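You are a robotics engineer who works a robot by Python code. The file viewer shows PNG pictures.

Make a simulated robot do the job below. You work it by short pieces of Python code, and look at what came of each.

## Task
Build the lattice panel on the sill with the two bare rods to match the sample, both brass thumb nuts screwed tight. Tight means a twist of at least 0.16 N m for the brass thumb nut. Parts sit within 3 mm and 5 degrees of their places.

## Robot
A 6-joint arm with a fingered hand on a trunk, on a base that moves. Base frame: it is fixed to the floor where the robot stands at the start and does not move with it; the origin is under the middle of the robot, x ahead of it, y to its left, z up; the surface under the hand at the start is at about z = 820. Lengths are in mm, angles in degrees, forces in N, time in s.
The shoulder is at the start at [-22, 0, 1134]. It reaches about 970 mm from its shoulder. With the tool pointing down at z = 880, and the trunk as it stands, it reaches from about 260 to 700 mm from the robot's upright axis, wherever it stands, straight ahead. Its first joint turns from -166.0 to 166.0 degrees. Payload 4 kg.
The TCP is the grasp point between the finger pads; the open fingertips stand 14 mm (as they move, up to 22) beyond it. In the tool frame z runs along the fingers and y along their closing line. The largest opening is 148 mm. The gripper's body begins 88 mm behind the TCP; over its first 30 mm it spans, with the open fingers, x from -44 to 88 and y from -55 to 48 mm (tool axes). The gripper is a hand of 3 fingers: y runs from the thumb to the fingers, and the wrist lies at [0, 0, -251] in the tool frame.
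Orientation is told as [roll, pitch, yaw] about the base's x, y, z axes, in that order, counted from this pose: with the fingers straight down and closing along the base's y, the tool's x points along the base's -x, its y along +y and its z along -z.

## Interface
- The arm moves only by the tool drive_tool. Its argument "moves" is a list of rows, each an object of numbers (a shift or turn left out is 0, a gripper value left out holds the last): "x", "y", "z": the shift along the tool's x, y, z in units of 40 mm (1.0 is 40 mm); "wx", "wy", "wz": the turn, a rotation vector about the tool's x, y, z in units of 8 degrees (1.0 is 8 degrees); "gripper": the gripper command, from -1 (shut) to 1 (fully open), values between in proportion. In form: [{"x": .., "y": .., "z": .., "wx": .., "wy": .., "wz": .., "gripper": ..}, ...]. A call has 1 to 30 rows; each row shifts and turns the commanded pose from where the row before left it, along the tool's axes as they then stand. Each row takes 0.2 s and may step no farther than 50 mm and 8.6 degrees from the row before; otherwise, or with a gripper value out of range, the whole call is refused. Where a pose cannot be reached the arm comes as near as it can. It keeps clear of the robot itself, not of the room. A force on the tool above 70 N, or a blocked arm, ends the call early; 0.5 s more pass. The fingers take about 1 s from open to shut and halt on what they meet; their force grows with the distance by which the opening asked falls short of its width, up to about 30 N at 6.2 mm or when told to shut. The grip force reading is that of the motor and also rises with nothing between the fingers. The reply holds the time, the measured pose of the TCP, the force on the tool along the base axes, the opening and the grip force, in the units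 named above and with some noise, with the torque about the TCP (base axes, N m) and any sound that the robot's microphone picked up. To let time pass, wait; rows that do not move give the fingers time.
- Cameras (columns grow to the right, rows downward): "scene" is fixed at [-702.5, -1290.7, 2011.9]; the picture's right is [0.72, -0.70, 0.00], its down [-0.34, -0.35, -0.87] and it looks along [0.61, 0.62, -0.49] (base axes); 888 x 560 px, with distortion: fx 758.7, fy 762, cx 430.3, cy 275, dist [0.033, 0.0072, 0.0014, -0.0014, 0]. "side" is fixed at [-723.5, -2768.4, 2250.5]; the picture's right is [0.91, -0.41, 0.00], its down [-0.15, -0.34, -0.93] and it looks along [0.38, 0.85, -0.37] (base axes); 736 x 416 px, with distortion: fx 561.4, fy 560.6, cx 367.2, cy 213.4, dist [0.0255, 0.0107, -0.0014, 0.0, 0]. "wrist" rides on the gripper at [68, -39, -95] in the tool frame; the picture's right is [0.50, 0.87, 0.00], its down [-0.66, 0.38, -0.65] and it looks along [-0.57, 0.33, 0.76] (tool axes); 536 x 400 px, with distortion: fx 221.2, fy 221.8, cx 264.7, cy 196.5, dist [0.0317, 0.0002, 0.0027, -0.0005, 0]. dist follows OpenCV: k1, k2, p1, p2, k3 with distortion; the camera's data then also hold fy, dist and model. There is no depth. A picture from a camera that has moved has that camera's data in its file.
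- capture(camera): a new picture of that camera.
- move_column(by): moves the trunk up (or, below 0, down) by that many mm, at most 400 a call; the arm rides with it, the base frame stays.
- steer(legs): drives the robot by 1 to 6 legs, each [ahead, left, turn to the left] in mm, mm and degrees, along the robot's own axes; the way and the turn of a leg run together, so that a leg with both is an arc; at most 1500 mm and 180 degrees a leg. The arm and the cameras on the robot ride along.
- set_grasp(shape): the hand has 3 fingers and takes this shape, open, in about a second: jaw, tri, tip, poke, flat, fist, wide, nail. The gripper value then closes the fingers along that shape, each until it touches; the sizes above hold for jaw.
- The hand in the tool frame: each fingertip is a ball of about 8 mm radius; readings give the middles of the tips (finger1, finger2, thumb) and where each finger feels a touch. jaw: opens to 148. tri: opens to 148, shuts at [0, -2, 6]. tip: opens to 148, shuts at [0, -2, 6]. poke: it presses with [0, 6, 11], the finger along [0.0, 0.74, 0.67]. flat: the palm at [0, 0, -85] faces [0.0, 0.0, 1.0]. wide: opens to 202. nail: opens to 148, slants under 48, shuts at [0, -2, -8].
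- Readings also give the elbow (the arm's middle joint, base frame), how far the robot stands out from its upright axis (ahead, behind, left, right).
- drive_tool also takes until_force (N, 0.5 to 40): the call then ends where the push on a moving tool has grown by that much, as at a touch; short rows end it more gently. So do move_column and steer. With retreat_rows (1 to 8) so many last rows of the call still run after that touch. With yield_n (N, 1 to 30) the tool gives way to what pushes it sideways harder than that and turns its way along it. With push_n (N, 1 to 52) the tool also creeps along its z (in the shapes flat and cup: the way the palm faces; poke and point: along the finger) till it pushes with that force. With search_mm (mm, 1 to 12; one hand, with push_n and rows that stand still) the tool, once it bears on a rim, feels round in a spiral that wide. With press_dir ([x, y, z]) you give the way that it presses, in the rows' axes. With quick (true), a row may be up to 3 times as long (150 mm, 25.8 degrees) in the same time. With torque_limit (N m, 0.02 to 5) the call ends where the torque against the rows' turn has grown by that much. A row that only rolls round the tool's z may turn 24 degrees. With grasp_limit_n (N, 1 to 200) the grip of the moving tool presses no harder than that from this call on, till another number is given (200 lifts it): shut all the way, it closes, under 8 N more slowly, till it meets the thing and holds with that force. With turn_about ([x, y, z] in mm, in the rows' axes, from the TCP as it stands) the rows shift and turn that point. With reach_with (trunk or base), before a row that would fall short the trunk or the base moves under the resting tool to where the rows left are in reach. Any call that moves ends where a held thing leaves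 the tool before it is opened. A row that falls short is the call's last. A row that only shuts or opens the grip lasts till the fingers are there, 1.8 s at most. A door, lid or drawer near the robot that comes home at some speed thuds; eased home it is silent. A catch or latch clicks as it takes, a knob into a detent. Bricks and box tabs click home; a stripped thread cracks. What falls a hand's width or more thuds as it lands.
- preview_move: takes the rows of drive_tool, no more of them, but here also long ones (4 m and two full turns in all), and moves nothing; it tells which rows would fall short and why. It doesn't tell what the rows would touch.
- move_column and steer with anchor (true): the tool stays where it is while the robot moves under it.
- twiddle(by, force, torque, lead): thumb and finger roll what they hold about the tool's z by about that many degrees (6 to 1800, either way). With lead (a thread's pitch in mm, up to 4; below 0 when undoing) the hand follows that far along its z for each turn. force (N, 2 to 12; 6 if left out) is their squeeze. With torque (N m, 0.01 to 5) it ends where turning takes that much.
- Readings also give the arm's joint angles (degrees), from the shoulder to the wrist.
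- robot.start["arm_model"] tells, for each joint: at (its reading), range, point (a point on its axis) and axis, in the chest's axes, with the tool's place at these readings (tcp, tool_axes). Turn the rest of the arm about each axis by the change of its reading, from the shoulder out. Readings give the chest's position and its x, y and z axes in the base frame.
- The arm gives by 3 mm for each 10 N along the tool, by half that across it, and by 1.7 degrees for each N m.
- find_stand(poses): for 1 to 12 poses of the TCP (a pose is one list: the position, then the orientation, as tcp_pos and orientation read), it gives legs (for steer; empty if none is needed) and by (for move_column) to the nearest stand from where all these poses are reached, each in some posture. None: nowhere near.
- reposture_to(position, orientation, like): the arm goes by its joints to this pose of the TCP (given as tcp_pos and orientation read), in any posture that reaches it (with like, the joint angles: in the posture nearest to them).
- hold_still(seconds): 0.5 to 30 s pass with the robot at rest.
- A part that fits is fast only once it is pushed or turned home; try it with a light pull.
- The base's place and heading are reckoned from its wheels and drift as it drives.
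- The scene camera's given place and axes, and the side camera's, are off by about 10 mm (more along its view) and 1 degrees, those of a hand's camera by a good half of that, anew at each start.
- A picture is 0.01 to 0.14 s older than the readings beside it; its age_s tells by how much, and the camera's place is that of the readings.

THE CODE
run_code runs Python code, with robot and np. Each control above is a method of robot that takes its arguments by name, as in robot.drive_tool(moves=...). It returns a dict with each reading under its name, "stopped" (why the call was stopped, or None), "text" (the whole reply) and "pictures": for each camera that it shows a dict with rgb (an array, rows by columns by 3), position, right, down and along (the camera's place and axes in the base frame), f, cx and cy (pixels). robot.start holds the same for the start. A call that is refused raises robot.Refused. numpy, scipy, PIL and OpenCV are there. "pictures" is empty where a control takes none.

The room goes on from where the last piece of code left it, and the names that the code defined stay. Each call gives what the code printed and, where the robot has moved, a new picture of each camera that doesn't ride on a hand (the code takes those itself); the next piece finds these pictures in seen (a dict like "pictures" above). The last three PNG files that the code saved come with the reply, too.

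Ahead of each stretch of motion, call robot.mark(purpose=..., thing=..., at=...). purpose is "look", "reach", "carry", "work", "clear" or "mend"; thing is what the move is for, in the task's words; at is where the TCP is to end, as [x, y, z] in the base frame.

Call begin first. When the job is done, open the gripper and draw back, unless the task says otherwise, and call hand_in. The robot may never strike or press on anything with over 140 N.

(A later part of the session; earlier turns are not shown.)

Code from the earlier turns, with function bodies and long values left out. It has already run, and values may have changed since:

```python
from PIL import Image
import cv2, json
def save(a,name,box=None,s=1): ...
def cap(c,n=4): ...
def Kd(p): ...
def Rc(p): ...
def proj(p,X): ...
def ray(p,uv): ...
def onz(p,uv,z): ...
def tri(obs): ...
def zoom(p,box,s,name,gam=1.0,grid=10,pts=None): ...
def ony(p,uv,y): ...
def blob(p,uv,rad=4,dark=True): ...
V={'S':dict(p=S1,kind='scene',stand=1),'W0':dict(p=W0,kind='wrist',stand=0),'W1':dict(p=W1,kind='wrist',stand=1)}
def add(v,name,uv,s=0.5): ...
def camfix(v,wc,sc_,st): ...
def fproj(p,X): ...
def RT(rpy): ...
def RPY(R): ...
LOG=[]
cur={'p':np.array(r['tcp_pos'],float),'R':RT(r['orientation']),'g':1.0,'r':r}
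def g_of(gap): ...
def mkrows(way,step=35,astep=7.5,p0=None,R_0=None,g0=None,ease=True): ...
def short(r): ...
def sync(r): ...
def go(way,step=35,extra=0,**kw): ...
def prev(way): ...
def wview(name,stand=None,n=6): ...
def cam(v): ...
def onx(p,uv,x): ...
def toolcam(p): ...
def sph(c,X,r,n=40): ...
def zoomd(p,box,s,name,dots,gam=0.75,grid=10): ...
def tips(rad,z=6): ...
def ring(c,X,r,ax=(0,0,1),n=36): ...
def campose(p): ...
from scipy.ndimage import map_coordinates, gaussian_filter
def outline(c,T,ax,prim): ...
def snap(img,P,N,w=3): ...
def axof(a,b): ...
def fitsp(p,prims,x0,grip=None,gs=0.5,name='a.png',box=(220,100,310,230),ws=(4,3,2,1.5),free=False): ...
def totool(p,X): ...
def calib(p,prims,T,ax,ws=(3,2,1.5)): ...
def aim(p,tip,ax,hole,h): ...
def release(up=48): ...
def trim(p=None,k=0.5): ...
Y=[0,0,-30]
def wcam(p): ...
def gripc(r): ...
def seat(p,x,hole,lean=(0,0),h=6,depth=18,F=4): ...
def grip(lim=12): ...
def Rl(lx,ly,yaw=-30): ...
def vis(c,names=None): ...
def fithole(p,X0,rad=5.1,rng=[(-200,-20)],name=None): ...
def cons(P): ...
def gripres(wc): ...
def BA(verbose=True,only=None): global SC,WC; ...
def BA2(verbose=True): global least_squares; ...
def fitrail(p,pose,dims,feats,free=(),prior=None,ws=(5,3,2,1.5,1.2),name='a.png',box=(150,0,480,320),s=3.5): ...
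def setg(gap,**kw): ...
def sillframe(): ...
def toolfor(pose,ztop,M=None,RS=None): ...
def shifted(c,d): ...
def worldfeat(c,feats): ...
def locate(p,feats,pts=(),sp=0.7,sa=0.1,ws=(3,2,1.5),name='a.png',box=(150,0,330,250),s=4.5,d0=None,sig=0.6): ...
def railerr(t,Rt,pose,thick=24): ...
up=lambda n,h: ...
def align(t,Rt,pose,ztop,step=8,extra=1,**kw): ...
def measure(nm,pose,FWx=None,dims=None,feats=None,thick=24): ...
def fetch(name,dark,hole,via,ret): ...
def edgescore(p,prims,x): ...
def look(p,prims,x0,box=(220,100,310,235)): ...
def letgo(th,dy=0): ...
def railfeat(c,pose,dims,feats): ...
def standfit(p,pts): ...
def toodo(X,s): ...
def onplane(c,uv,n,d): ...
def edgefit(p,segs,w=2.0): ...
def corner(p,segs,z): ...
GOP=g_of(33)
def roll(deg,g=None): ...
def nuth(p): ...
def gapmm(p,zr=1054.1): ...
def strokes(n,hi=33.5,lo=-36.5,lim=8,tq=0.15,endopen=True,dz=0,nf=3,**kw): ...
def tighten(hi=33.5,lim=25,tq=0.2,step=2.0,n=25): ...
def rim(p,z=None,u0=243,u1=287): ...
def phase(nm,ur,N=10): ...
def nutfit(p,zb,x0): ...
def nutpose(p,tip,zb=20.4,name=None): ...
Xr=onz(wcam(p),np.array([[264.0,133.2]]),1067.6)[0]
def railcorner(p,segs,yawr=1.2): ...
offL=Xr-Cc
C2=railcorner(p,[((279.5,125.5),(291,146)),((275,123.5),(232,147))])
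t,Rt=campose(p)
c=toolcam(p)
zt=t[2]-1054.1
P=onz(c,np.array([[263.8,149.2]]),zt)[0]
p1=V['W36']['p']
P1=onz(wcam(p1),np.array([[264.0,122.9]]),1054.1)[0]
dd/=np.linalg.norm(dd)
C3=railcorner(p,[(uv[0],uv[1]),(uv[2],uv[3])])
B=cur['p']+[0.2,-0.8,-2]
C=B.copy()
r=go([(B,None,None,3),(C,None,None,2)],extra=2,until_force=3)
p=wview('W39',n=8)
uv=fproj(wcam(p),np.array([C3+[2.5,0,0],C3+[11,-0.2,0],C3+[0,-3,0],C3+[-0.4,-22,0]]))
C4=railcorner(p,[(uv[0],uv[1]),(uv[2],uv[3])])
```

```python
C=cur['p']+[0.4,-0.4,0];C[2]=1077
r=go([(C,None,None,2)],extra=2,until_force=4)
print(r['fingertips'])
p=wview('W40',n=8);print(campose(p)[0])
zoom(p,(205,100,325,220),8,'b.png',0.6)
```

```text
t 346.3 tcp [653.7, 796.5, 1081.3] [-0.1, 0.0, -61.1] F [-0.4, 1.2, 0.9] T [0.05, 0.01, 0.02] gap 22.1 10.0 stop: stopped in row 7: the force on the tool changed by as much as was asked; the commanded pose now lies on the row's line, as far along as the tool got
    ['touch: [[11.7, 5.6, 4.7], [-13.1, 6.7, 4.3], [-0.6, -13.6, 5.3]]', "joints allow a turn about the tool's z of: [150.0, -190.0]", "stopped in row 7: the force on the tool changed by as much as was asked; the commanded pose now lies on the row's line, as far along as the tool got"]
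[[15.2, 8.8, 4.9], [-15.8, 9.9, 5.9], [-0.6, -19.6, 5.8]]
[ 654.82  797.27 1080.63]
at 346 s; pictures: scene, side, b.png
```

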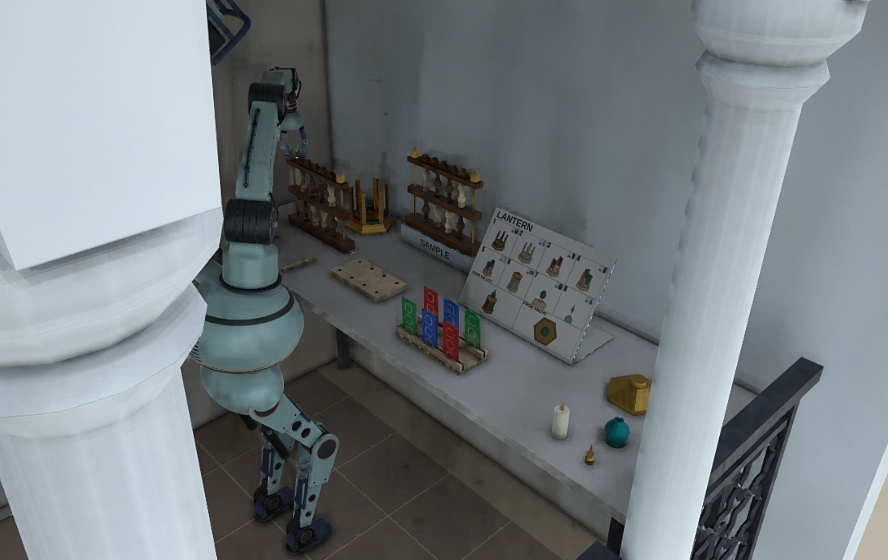

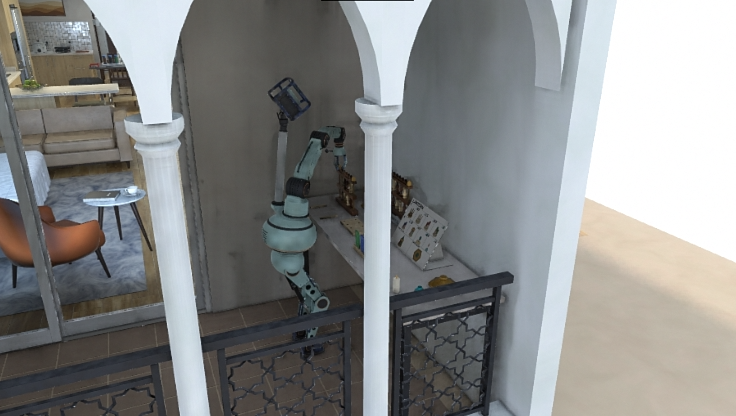

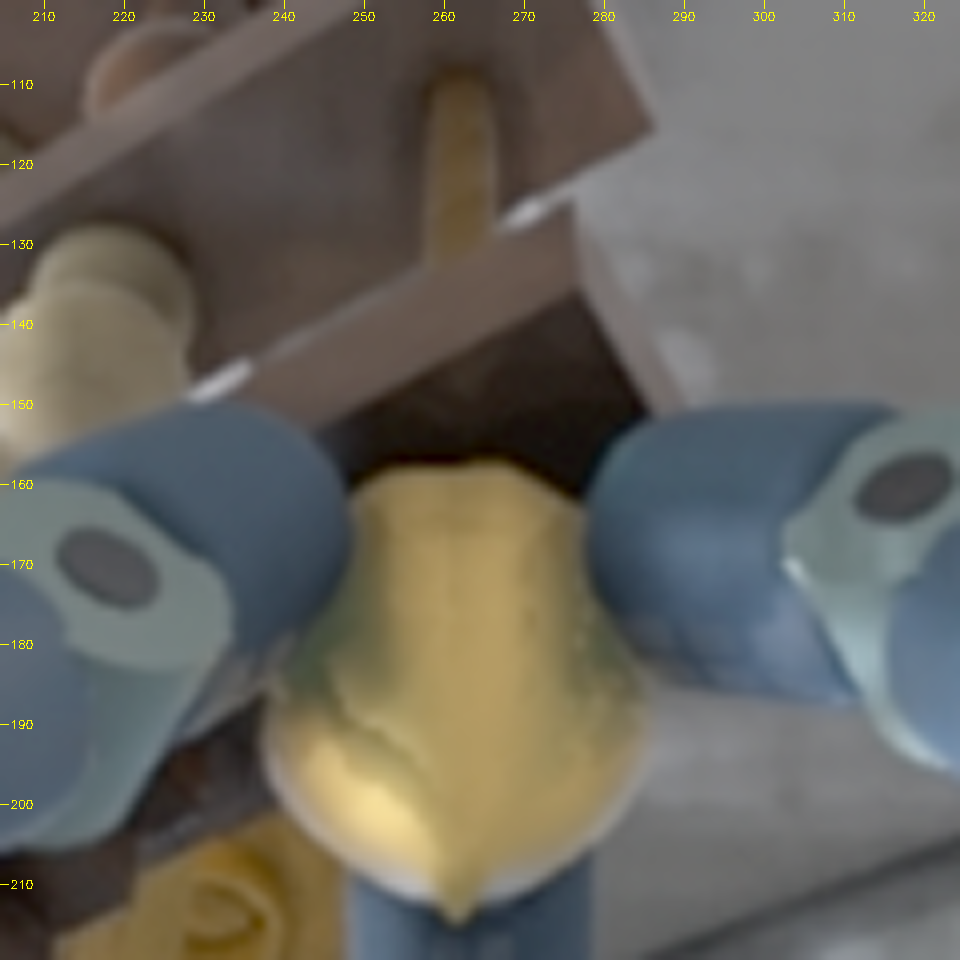

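```python
robot.mark(purpose='work',thing='brass thumb nut',at=[654,796,1077])
HI,LO=-26.0,-96.0
yaw=RPY(cur['R'])[2]
n=int(np.ceil((yaw-LO)/12))
r=robot.drive_tool(moves=[dict(wz=(yaw-LO)/n/8) for i in range(n)]+[dict(gripper=GOP)],torque_limit=0.12,turn_about=[-1.1,-0.7,0]) if False else robot.drive_tool(moves=[dict(wz=(yaw-LO)/n/8) for i in range(n)]+[dict(gripper=GOP)],torque_limit=0.12)
LOG.append(r);sync(r);short(r)
p=wview('W41',n=8);print(campose(p)[0])
zoom(p,(205,100,325,220),8,'b.png',0.6)
```

```text
t 347.8 tcp [653.3, 799.4, 1079.8] [0.0, -0.1, -96.0] F [0.1, -0.2, 0.1] T [-0.01, 0.03, 0.0] gap 31.6 0.1 stop: None
    ["joints allow a turn about the tool's z of: [110.0, -220.0]"]
[ 653.69  797.67 1080.81]
at 348 s; pictures: scene, side, b.png
```

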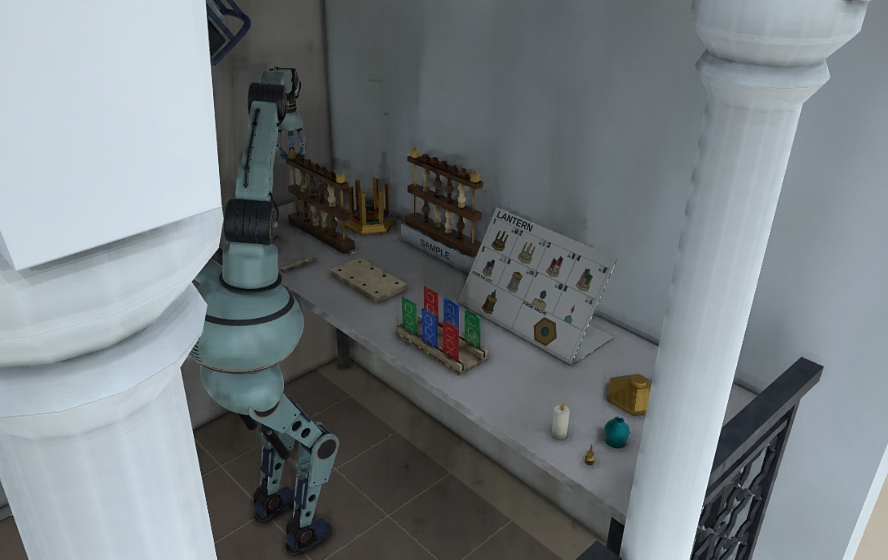

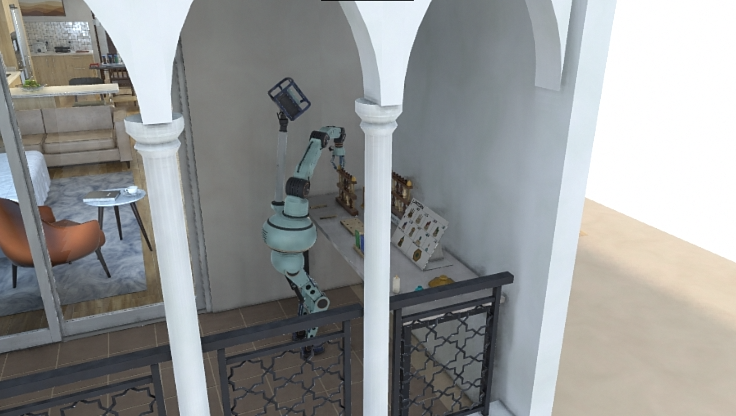

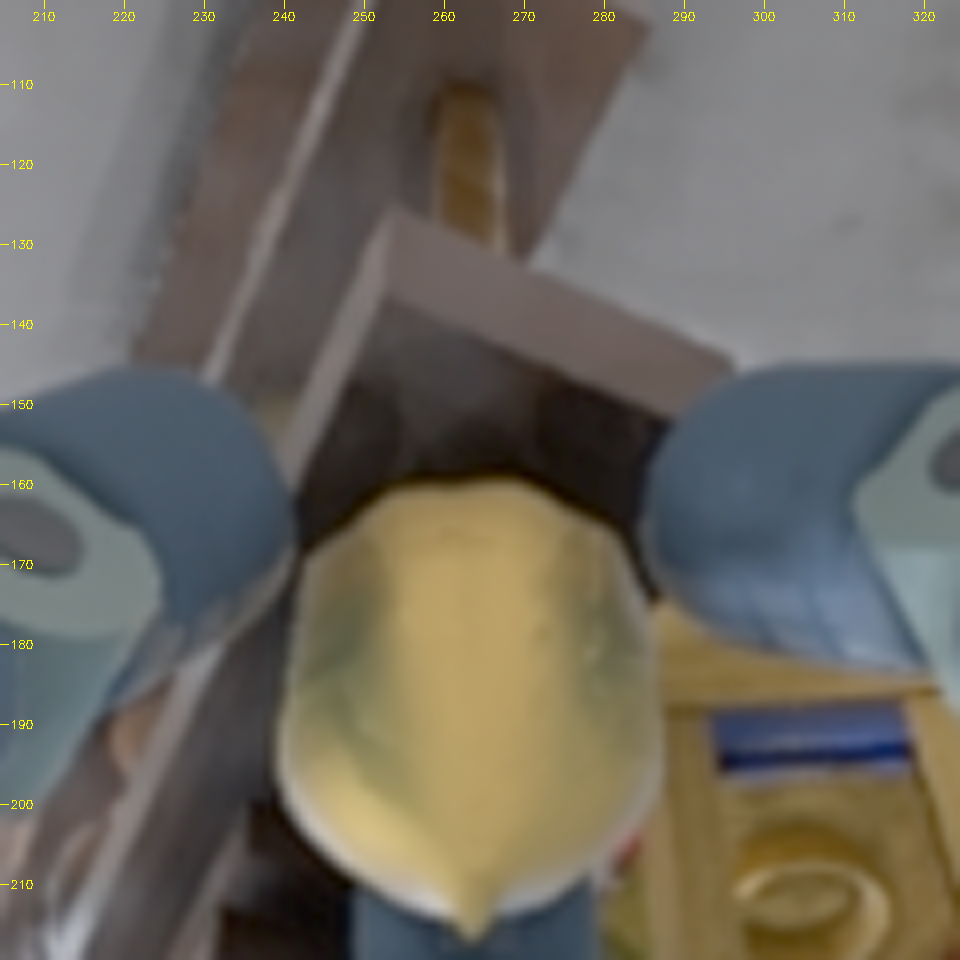

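```python
x=nutpose(V['W41']['p'],[263.3,217.2]);print(x)
sh=x[:2]-np.array([-0.3,0.1]);print(sh)
def strokes2(n,dz=0,sh=(0,0),lim=8):
    rows=[]
    for i in range(n):
        if i==0 and (dz or np.any(sh)): rows+=[dict(x=sh[0]/40,y=sh[1]/40,z=dz/40,wz=-1.0)]+roll(-(HI-LO-8))
        else: rows+=roll(-(HI-LO))
        rows+=[dict(gripper=-1)]+roll(HI-LO)+[dict(gripper=GOP)]
    t0=cur['r']['t']
    r=robot.drive_tool(moves=rows,grasp_limit_n=lim,torque_limit=0.15);LOG.append(r);sync(r);short(r);print('dt',round(r['t']-t0,1),len(rows),r['fingertips']);return r
def nuth2(p):
    img=p['rgb'].astype(float);c=toolcam(p)
    def ev(u0,u1,v0,v1,sl=0):
        vs=np.arange(v0,v1,0.05);us=np.arange(u0,u1+.1)
        q=np.stack([map_coordinates(img[...,k],[vs[:,None]+sl*(us-us.mean())[None],np.tile(us,(len(vs),1))],order=3,mode='nearest',prefilter=False).mean(1) for k in range(3)],-1)
        g=np.linalg.norm(np.gradient(q,axis=0),axis=1);return float(vs[g.argmax()].round(2))
    a=ev(272,282,141,152,0.42);b=ev(256,271,151,165);return dict(rail=a,base=b,d=round(b-a,2))
print(nuth2(V['W41']['p']))
r=strokes2(3,dz=0.0,sh=[float(sh[0]),float(sh[1])])
p=wview('W42',n=8);print(nuth2(p));phase('W41',(246,282));phase('W42',(246,282))
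zoom(p,(205,100,325,220),8,'b.png',0.6)
```

```text
[-2.52  1.33 -2.29  0.8 ]
[-2.22  1.23]
{'rail': 146.95, 'base': 160.45, 'd': 13.5}
t 356.7 tcp [655.0, 795.8, 1080.6] [0.1, 0.0, -95.9] F [0.9, 0.0, 0.5] T [-0.02, -0.01, 0.01] gap 31.1 0.1 stop: None
    ["joints allow a turn about the tool's z of: [110.0, -220.0]"]
dt 8.9 25 [[20.6, 11.7, 6.1], [-21.1, 11.9, 6.5], [0.0, -23.5, 6.1]]
{'rail': 142.6, 'base': 155.25, 'd': 12.65}
W41 centre [-3.12  1.55] vertex world 29.1 rms 0.14
W42 centre [-0.34 -0.89] vertex world 18.4 rms 0.11
at 357 s; pictures: scene, side, b.png
```

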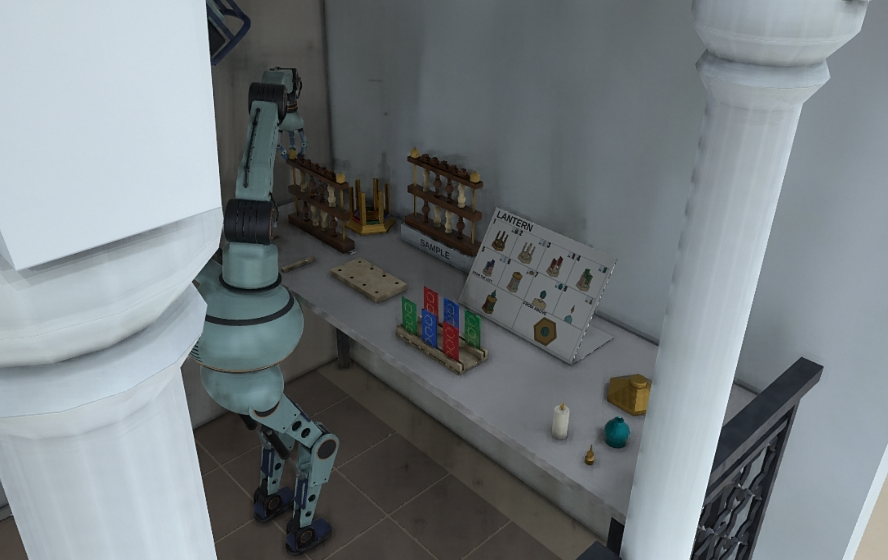

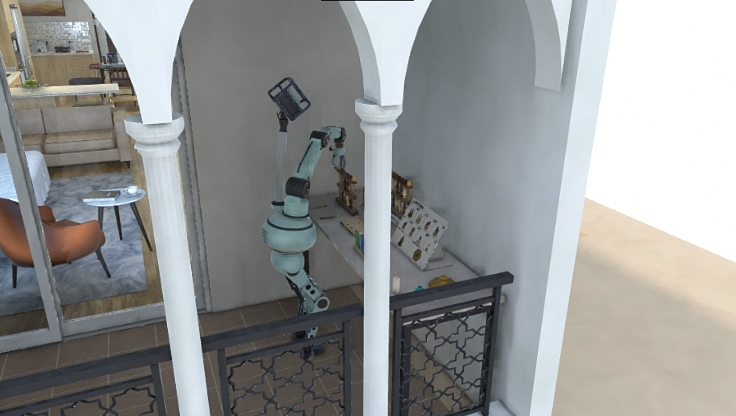

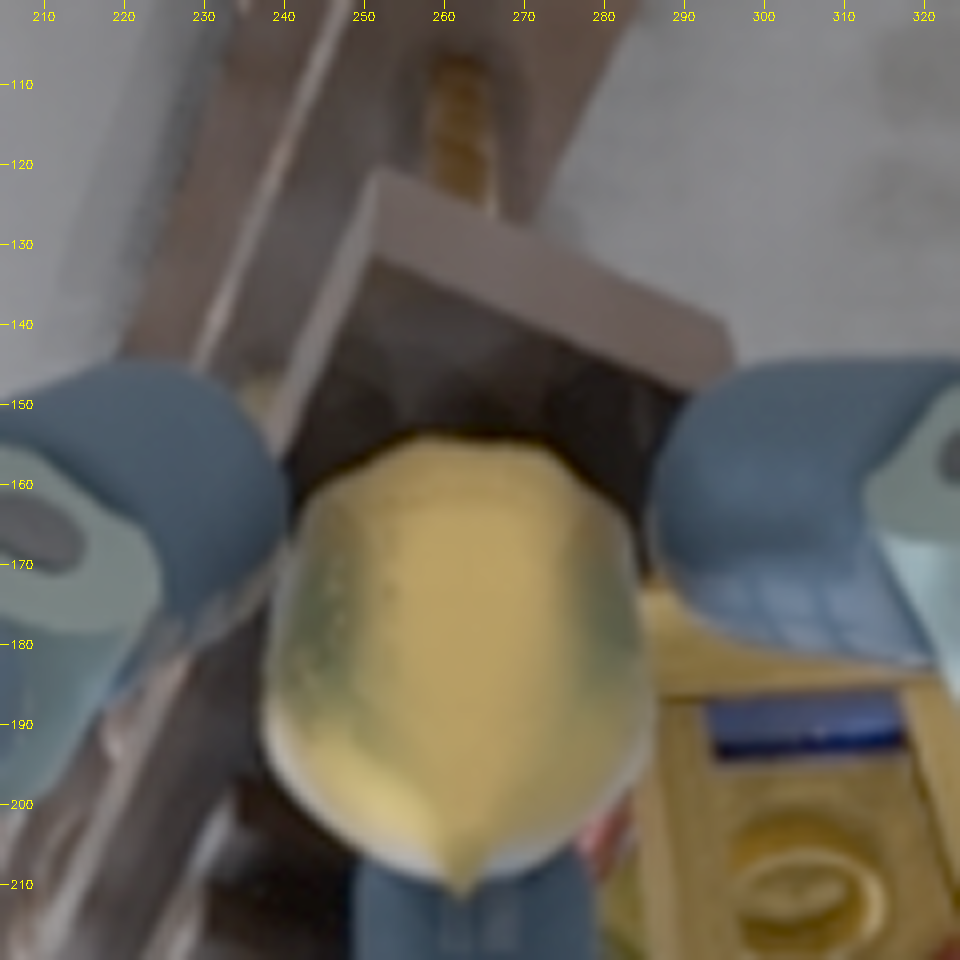

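```python
for k in range(4):
    r=strokes2(3,dz=0.6,sh=[-0.3,-0.7] if k==0 else (0,0))
    nm='W43_%d'%k;p=wview(nm,n=8);print(nuth2(p));phase(nm,(246,282))
    if r['stopped']: break
zoom(p,(205,100,325,220),8,'b.png',0.6)
```

```text
t 365.6 tcp [654.6, 795.1, 1081.2] [0.0, -0.2, -96.1] F [0.8, -0.5, -0.4] T [0.02, 0.02, 0.03] gap 31.3 0.1 stop: None
    ["joints allow a turn about the tool's z of: [110.0, -220.0]"]
dt 8.9 25 [[20.6, 11.7, 6.1], [-21.1, 11.9, 6.5], [0.0, -23.5, 6.1]]
{'rail': 141.85, 'base': 154.85, 'd': 13.0}
W43_0 centre [0.46 0.19] vertex world 6.2 rms 0.2
t 375.2 tcp [654.9, 795.6, 1081.2] [0.1, -0.1, -95.8] F [-0.3, -0.5, 0.4] T [-0.01, -0.03, 0.0] gap 32.2 0.1 stop: None
    ["joints allow a turn about the tool's z of: [110.0, -220.0]"]
dt 9.6 25 [[20.6, 11.7, 6.1], [-21.1, 11.9, 6.5], [0.0, -23.5, 6.1]]
{'rail': 142.55, 'base': 155.05, 'd': 12.5}
W43_1 centre [0.36 0.04] vertex world 23.7 rms 0.14
t 384.7 tcp [655.9, 795.1, 1079.2] [-0.1, 0.0, -95.9] F [0.0, 0.1, 0.0] T [-0.01, 0.02, 0.01] gap 31.5 0.0 stop: None
    ["joints allow a turn about the tool's z of: [110.0, -220.0]"]
dt 9.5 25 [[21.6, 11.1, 6.9], [-19.5, 11.7, 6.4], [0.0, -23.5, 6.1]]
{'rail': 143.25, 'base': 154.9, 'd': 11.65}
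W43_2 centre [0.31 0.04] vertex world 8.0 rms 0.22
t 394.4 tcp [655.5, 794.1, 1078.6] [0.2, 0.1, -96.0] F [-0.2, -0.6, 0.1] T [0.0, 0.04, -0.03] gap 32.5 0.1 stop: None
    ["joints allow a turn about the tool's z of: [110.0, -220.0]"]
dt 9.7 25 [[20.6, 11.0, 6.5], [-19.8, 11.9, 5.4], [-0.3, -23.6, 6.3]]
{'rail': 142.35, 'base': 153.75, 'd': 11.4}
W43_3 centre [ 1.06 -0.39] vertex world 33.3 rms 0.12
at 394 s; pictures: scene, side, b.png
```

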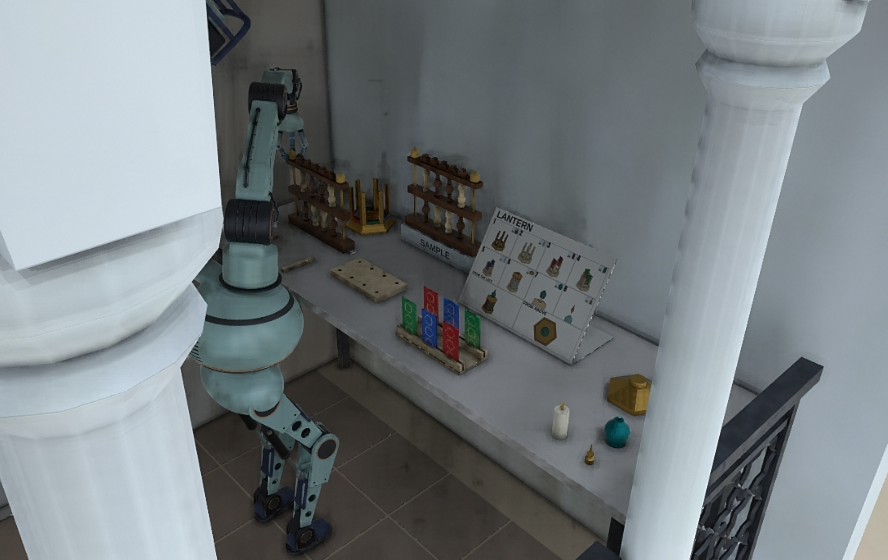

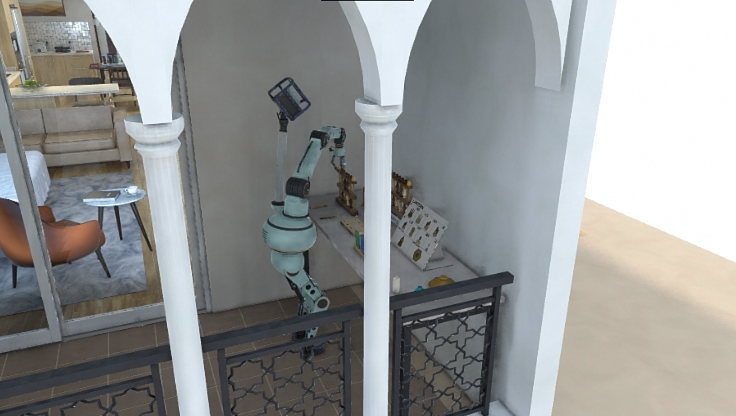

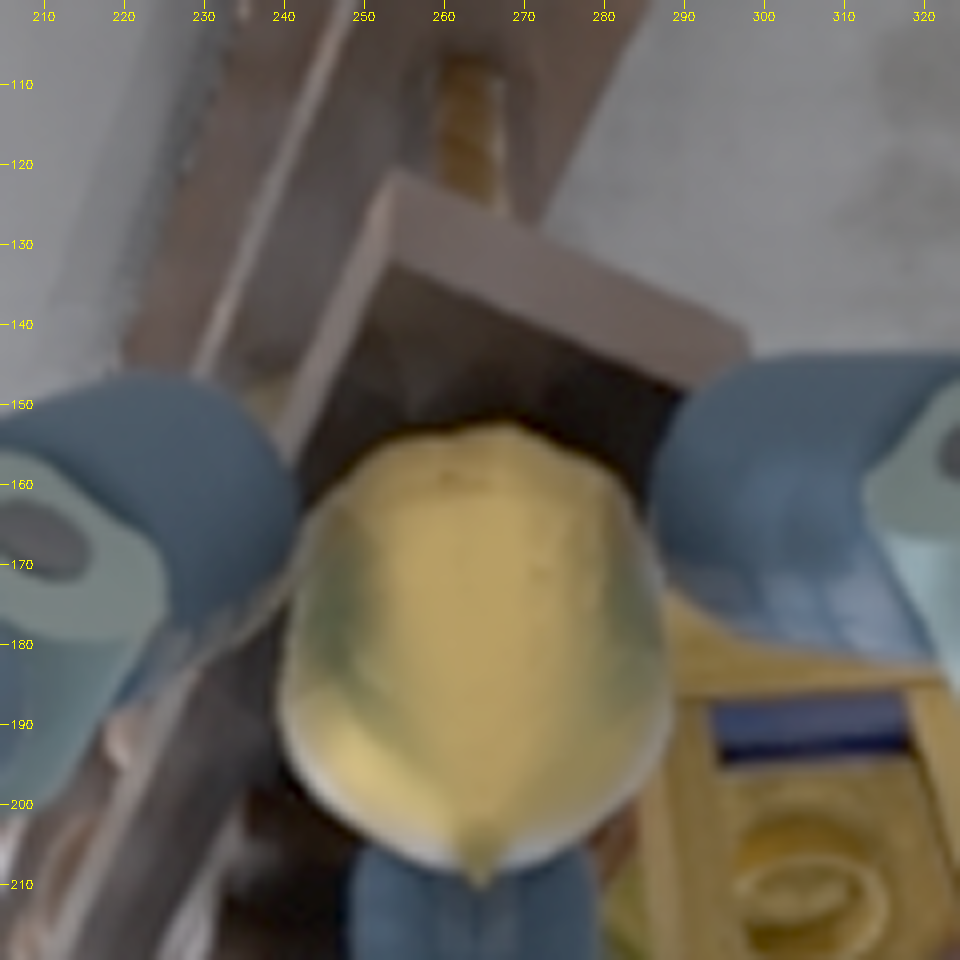

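```python
def stroke1(opened,lim=10,tq=0.1,nf=5):
    yaw=RPY(cur['R'])[2]
    if abs(yaw-LO)<1: yaw=LO
    rows=([] if opened else [dict(gripper=GOP)])+roll(yaw-HI)+[dict(gripper=-1)]
    r=robot.drive_tool(moves=rows,grasp_limit_n=lim);LOG.append(r);sync(r)
    if r['stopped']: short(r);return r
    r=robot.drive_tool(moves=[dict(wz=(HI-LO)/nf/8) for j in range(nf)],torque_limit=tq);LOG.append(r);sync(r);short(r);return r
for k in range(7):
    r=stroke1(k==0)
    nm='W44_%d'%k;p=wview(nm,n=4);phase(nm,(252,277))
    if r['stopped']: break
    print(nuth2(p))
print(r['fingertips'])
zoom(p,(205,100,325,220),8,'b.png',0.6)
```

```text
t 398.7 tcp [653.5, 796.2, 1078.1] [-0.1, -0.3, -96.2] F [-2.9, 1.5, -0.8] T [0.05, -0.02, 0.04] gap 24.1 10.1 stop: None
    ['touch: [[11.5, 8.3, 4.6], [-12.0, 6.9, 4.4], [0.6, -13.2, 4.6]]', "joints allow a turn about the tool's z of: [110.0, -220.0]"]
W44_0 centre [-0.46  0.97] vertex world 33.0 rms 0.09
{'rail': 145.3, 'base': 156.65, 'd': 11.35}
t 403.2 tcp [655.7, 793.9, 1078.6] [0.2, -0.2, -96.1] F [-2.7, 1.0, 0.1] T [-0.01, 0.02, 0.05] gap 22.8 9.5 stop: None
    ['touch: [[13.3, 7.1, 5.0], [-9.8, 7.2, 4.6], [1.4, -12.1, 4.2]]', "joints allow a turn about the tool's z of: [110.0, -220.0]"]
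W44_1 centre [0.7  0.97] vertex world 2.0 rms 0.06
{'rail': 143.65, 'base': 155.25, 'd': 11.6}
t 408.2 tcp [655.3, 795.5, 1078.6] [-0.3, -0.1, -95.7] F [-0.1, 2.1, -0.8] T [0.04, 0.02, 0.03] gap 22.7 10.1 stop: None
    ['touch: [[12.9, 8.7, 5.5], [-10.9, 6.4, 4.7], [-1.5, -13.6, 5.6]]', "joints allow a turn about the tool's z of: [110.0, -220.0]"]
W44_2 centre [0.66 0.68] vertex world 5.2 rms 0.07
{'rail': 143.8, 'base': 154.85, 'd': 11.05}
t 413.2 tcp [654.1, 795.0, 1080.2] [-0.1, -0.2, -95.8] F [-3.6, 0.2, 1.4] T [0.0, 0.07, -0.01] gap 24.2 9.6 stop: None
    ['touch: [[12.8, 8.1, 5.5], [-10.9, 7.8, 6.1], [0.6, -13.2, 5.2]]', "joints allow a turn about the tool's z of: [110.0, -220.0]"]
W44_3 centre [1.65 0.49] vertex world 8.0 rms 0.07
{'rail': 142.45, 'base': 153.55, 'd': 11.1}
t 418.3 tcp [654.2, 795.5, 1078.2] [-0.4, -0.1, -96.2] F [-2.9, -0.1, -4.2] T [0.05, 0.02, 0.03] gap 24.4 10.1 stop: None
    ['touch: [[11.5, 8.0, 4.8], [-12.5, 6.3, 4.7], [-1.0, -14.0, 5.6]]', "joints allow a turn about the tool's z of: [110.0, -220.0]"]
W44_4 centre [0.18 0.12] vertex world 10.5 rms 0.09
{'rail': 144.85, 'base': 155.05, 'd': 10.2}
t 423.8 tcp [654.4, 794.9, 1078.8] [-0.1, -0.2, -96.0] F [-2.4, 1.7, 2.1] T [0.03, 0.0, 0.08] gap 23.1 9.8 stop: None
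    ['touch: [[13.1, 6.2, 5.6], [-11.1, 8.2, 5.7], [-0.1, -13.2, 4.9]]', "joints allow a turn about the tool's z of: [110.0, -220.0]"]
W44_5 centre [1.53 0.18] vertex world 17.2 rms 0.06
{'rail': 143.05, 'base': 153.5, 'd': 10.45}
t 428.2 tcp [653.2, 796.6, 1077.7] [0.0, -0.1, -59.5] F [-1.5, 3.4, 0.3] T [-0.01, -0.04, 0.08] gap 24.6 9.5 stop: stopped in row 4: the torque grew by the amount asked; the commanded pose is now the measured one
    ['touch: [[12.4, 6.8, 4.0], [-12.2, 6.5, 4.3], [0.4, -14.0, 3.9]]', "joints allow a turn about the tool's z of: [150.0, -190.0]", 'stopped in row 4: the torque grew by the amount asked; the commanded pose is now the measured one']
W44_6 centre [-0.96 -0.04] vertex world 3.1 rms 0.1
[[15.9, 7.9, 4.9], [-16.2, 10.5, 4.7], [0.9, -18.8, 5.3]]
at 428 s; pictures: scene, side, b.png
```

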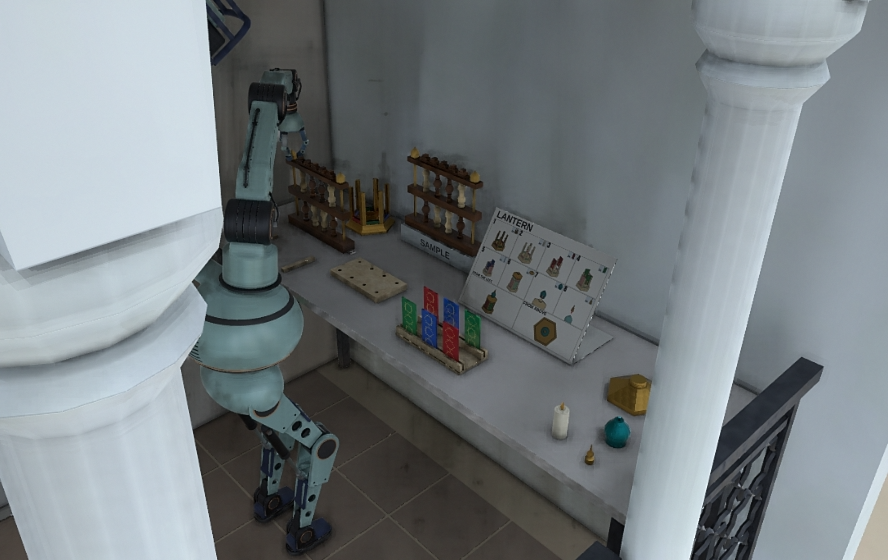

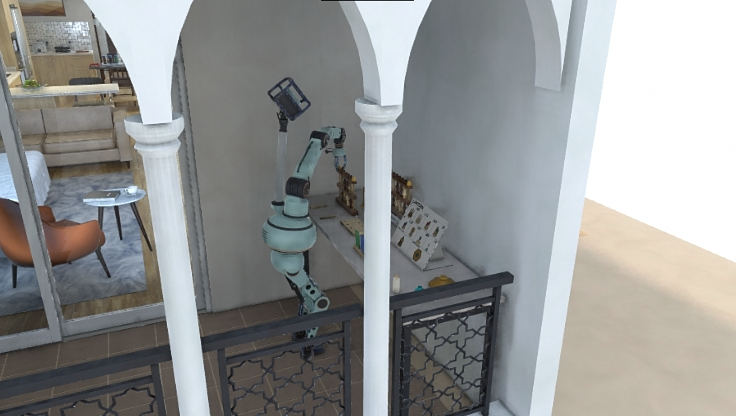

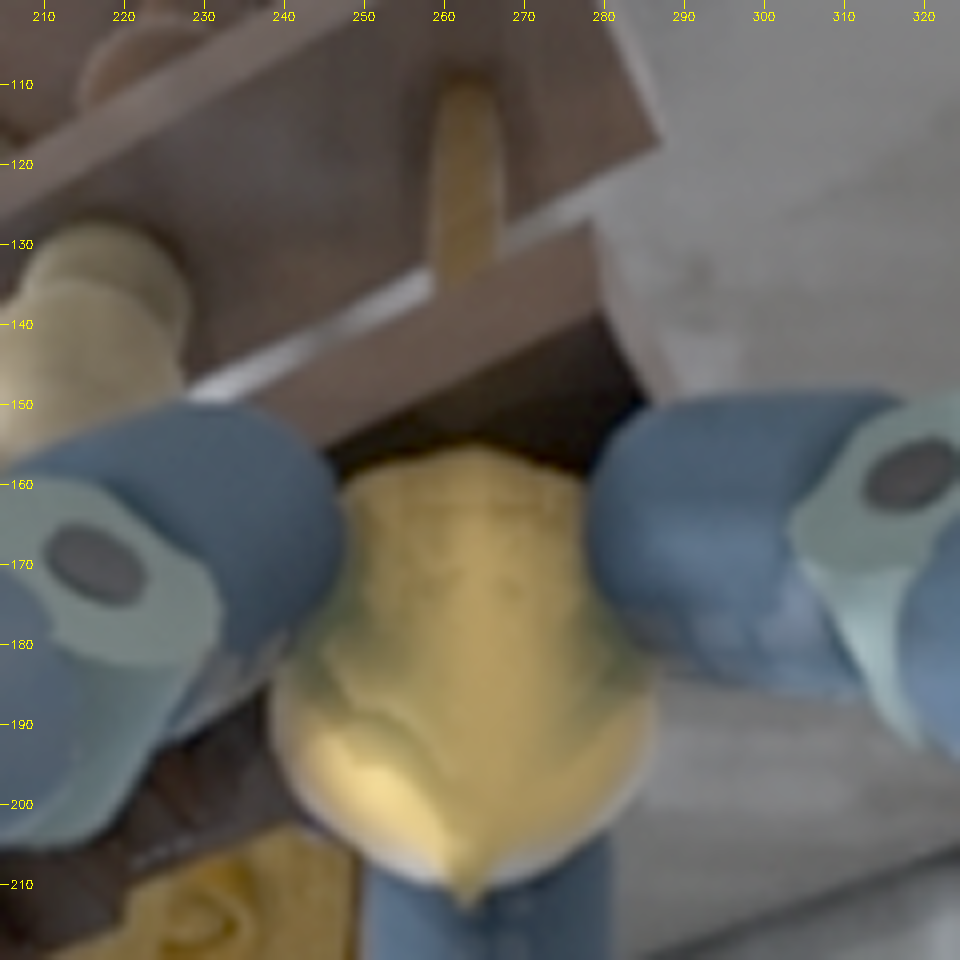

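```python
robot.mark(purpose='work',thing='brass thumb nut',at=[654,796,1078])
r=robot.drive_tool(moves=[dict(gripper=-1)],grasp_limit_n=24);LOG.append(r);sync(r);short(r)
T0=r['torque'][2]
r=robot.drive_tool(moves=[dict(wz=2/8) for j in range(17)],torque_limit=float(np.clip(0.23-T0,0.12,0.2)));LOG.append(r);sync(r);short(r);print(r['fingertips'])
p=wview('W45',n=8);phase('W45',(253,277))
zoom(p,(205,100,325,220),8,'b.png',0.6)
```

```text
t 428.7 tcp [653.6, 796.7, 1077.3] [-0.1, -0.1, -59.5] F [-1.0, 4.6, -0.8] T [0.02, -0.04, 0.09] gap 24.3 23.9 stop: None
    ['mean force: [-0.69, 3.57, -0.09]', 'touch: [[11.4, 5.6, 4.8], [-11.8, 6.9, 3.5], [0.6, -14.0, 3.6]]', "joints allow a turn about the tool's z of: [150.0, -190.0]"]
t 430.4 tcp [653.7, 797.0, 1076.8] [0.1, -0.2, -65.6] F [-0.3, 0.7, -0.3] T [-0.06, -0.1, 0.22] gap 24.6 24.2 stop: stopped in row 4: the torque grew by the amount asked; the commanded pose is now the measured one
    ['touch: [[11.2, 5.7, 3.3], [-12.3, 7.1, 4.6], [-0.3, -13.9, 3.8]]', "joints allow a turn about the tool's z of: [140.0, -190.0]", 'stopped in row 4: the torque grew by the amount asked; the commanded pose is now the measured one']
[[15.7, 6.5, 4.2], [-15.3, 9.9, 5.0], [0.1, -18.1, 4.6]]
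W45 centre [-1.68 -0.  ] vertex world 1.5 rms 0.07
at 430 s; pictures: scene, side, b.png
```

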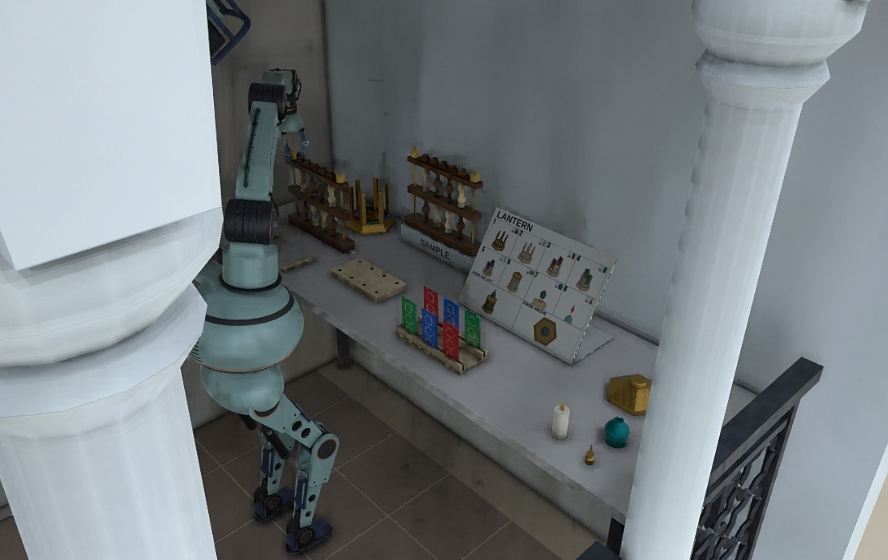

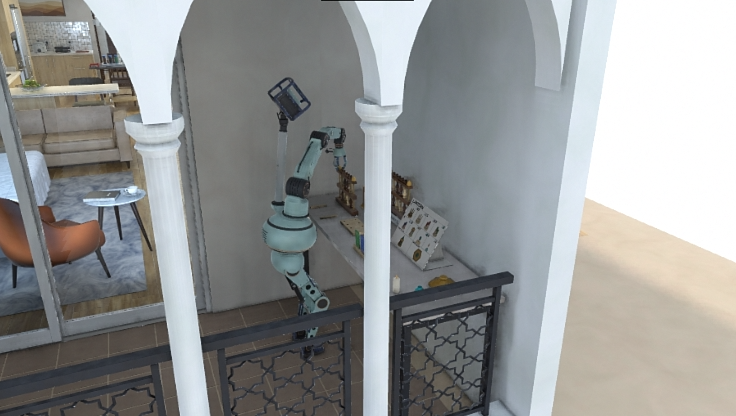

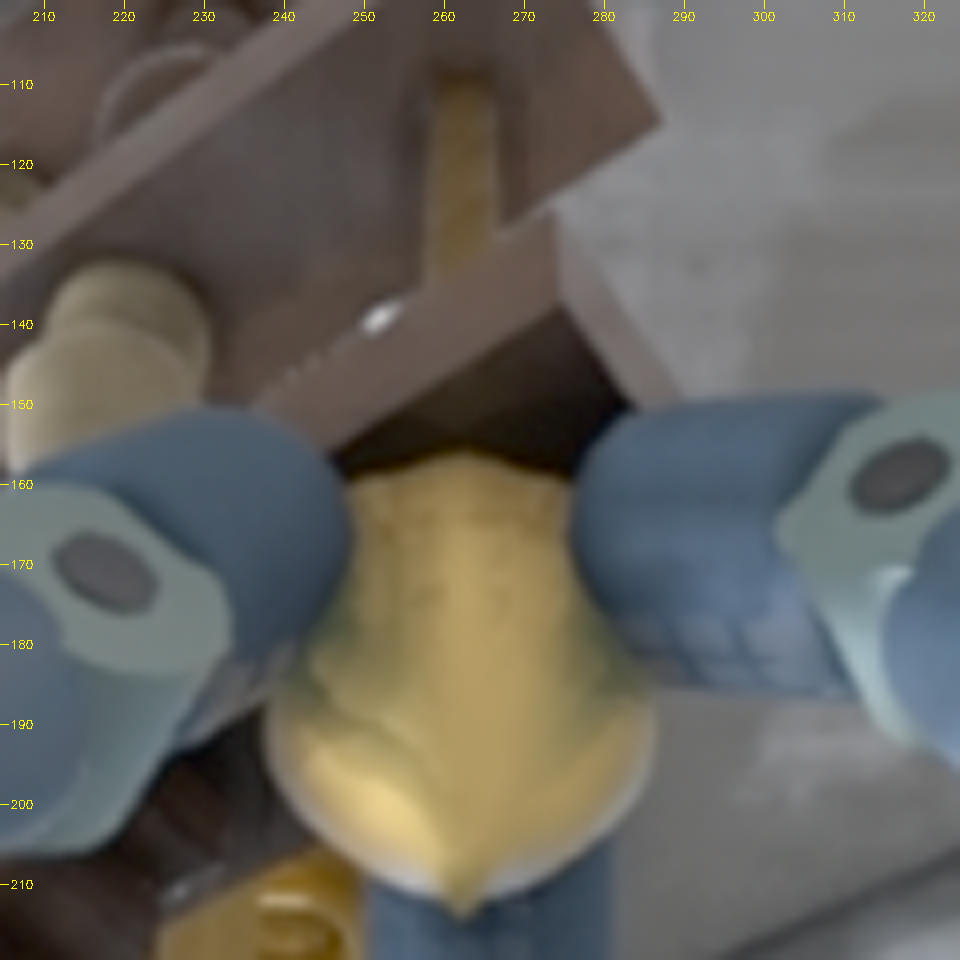

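```python
r=robot.drive_tool(moves=[dict(wz=1/8),dict(wz=1/8),dict(x=0.0)]);LOG.append(r);sync(r);short(r);print(r['fingertips'])
T=[r['torque'][2]]
r=robot.hold_still(seconds=0.5);T.append(r['torque'][2]);short(r);cur['r']=r
print(T,np.mean(T))
p=wview('W46',n=8);phase('W46',(253,277))
print([l for q in LOG[-70:] for l in q['text'].split('\n') if 'sound' in l.lower() or 'crack' in l.lower() or 'thud' in l.lower() or 'click' in l.lower()])
zoom(p,(205,100,325,220),8,'b.png',0.6)
```

```text
t 431.0 tcp [653.7, 796.9, 1076.8] [0.1, -0.1, -67.5] F [1.2, 2.4, 0.7] T [-0.03, -0.11, 0.31] gap 24.6 23.6 stop: None
    ['touch: [[11.7, 6.0, 2.9], [-12.0, 6.9, 4.6], [0.4, -13.8, 2.6]]', "joints allow a turn about the tool's z of: [140.0, -190.0]"]
[[15.6, 8.4, 4.2], [-15.3, 9.9, 5.0], [0.1, -18.1, 4.6]]
t 431.5 tcp [652.9, 796.4, 1075.5] [0.1, -0.1, -67.5] F [0.8, 2.8, -0.4] T [-0.03, -0.11, 0.26] gap 24.7 23.9 stop: None
    ['mean force: [1.53, 2.25, -0.07]', 'touch: [[10.8, 5.9, 3.6], [-12.1, 6.7, 5.3], [-0.5, -14.5, 3.2]]']
[0.31, 0.26] 0.28500000000000003
W46 centre [-1.77  0.15] vertex world 34.4 rms 0.08
[]
at 432 s; pictures: scene, side, b.png
```

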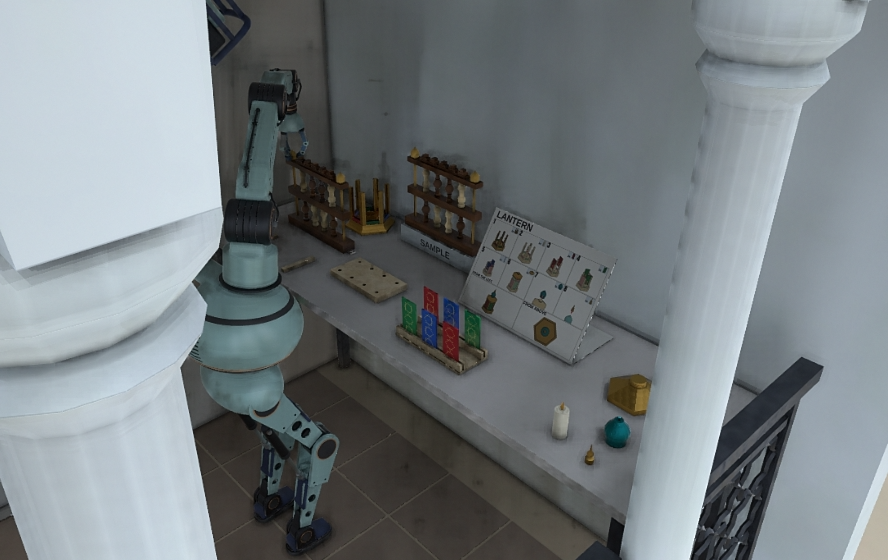

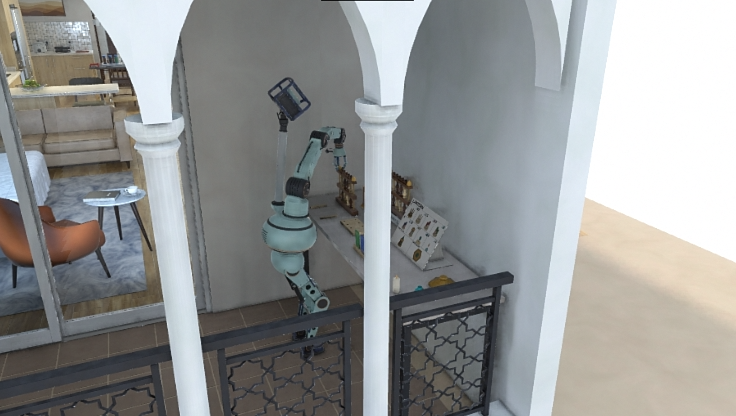

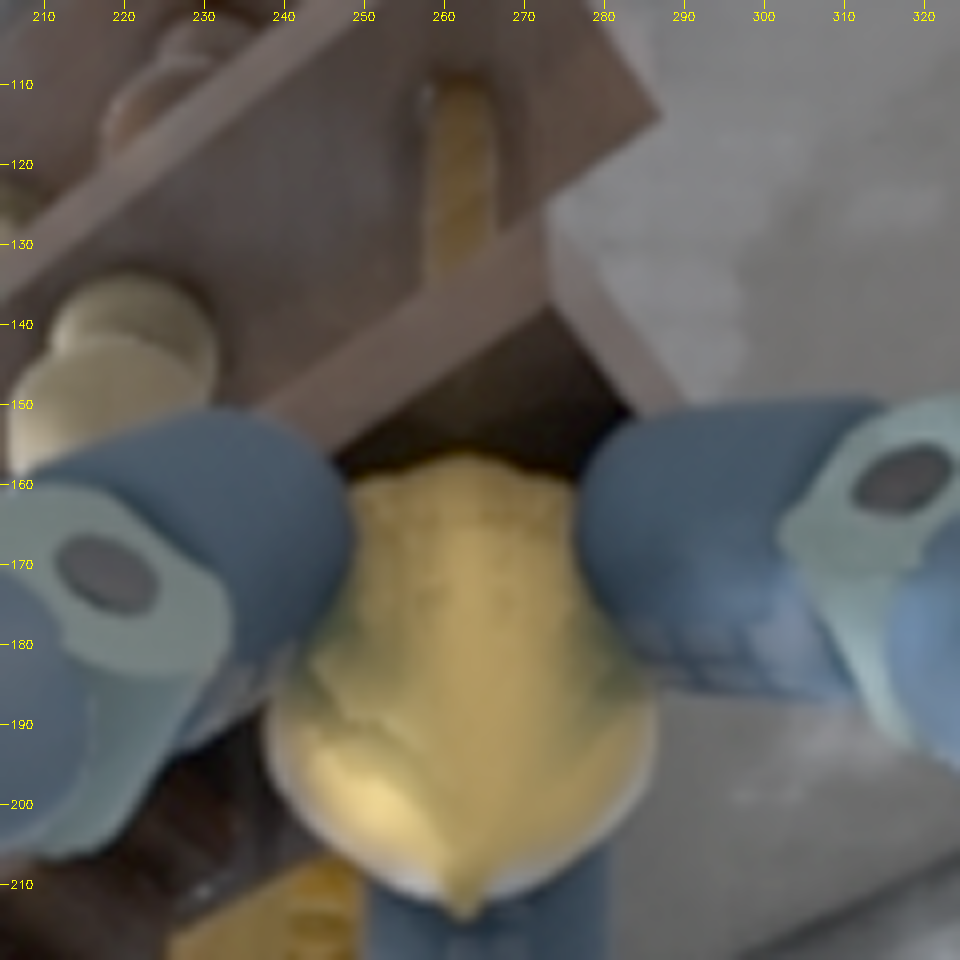

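```python
sync(cur['r'])
end=np.array([505,670,1175.])
robot.mark(purpose='clear',thing='brass thumb nut',at=end.tolist())
r=robot.drive_tool(moves=[dict(z=-1.0/40,gripper=g_of(38)),dict(gripper=g_of(40))]);LOG.append(r);sync(r);cur['g']=g_of(40);short(r);print(r['fingertips'])
if r['finger_gap']>32:
    p0=cur['p'].copy()
    r=go([(p0+[0,0,16],None,None,16),(p0+[-2,-1,60],[0,0,-64],g_of(52),24),((610,765,1168),[0,0,-52],g_of(85),35),(end+[18,16,0],[0,0,-33],g_of(130),42),(end,Y,g_of(140),24)],extra=1)
p=wview('W47',n=10);print(campose(p)[0])
Image.fromarray(cv2.resize(p['rgb'],None,fx=2,fy=2,interpolation=cv2.INTER_CUBIC)).save('a.png')
zoom(cap('scene',12),(275,135,500,265),6,'b.png',0.6)
```

```text
t 432.7 tcp [653.8, 795.1, 1076.3] [0.0, 0.0, -68.0] F [0.7, 0.1, 0.7] T [0.01, 0.0, -0.02] gap 39.9 0.1 stop: None
    ["joints allow a turn about the tool's z of: [140.0, -190.0]"]
[[22.6, 14.0, 5.7], [-24.0, 14.2, 5.9], [-0.3, -26.4, 5.3]]
t 435.4 tcp [504.2, 669.2, 1177.3] [0.0, -0.1, -29.9] F [0.5, -0.3, 0.1] T [-0.01, 0.01, -0.02] gap 140.0 0.0 stop: None
    ["joints allow a turn about the tool's z of: [170.0, -160.0]"]
[ 505.03  668.71 1177.54]
at 435 s; pictures: scene, side, a.png, b.png
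```

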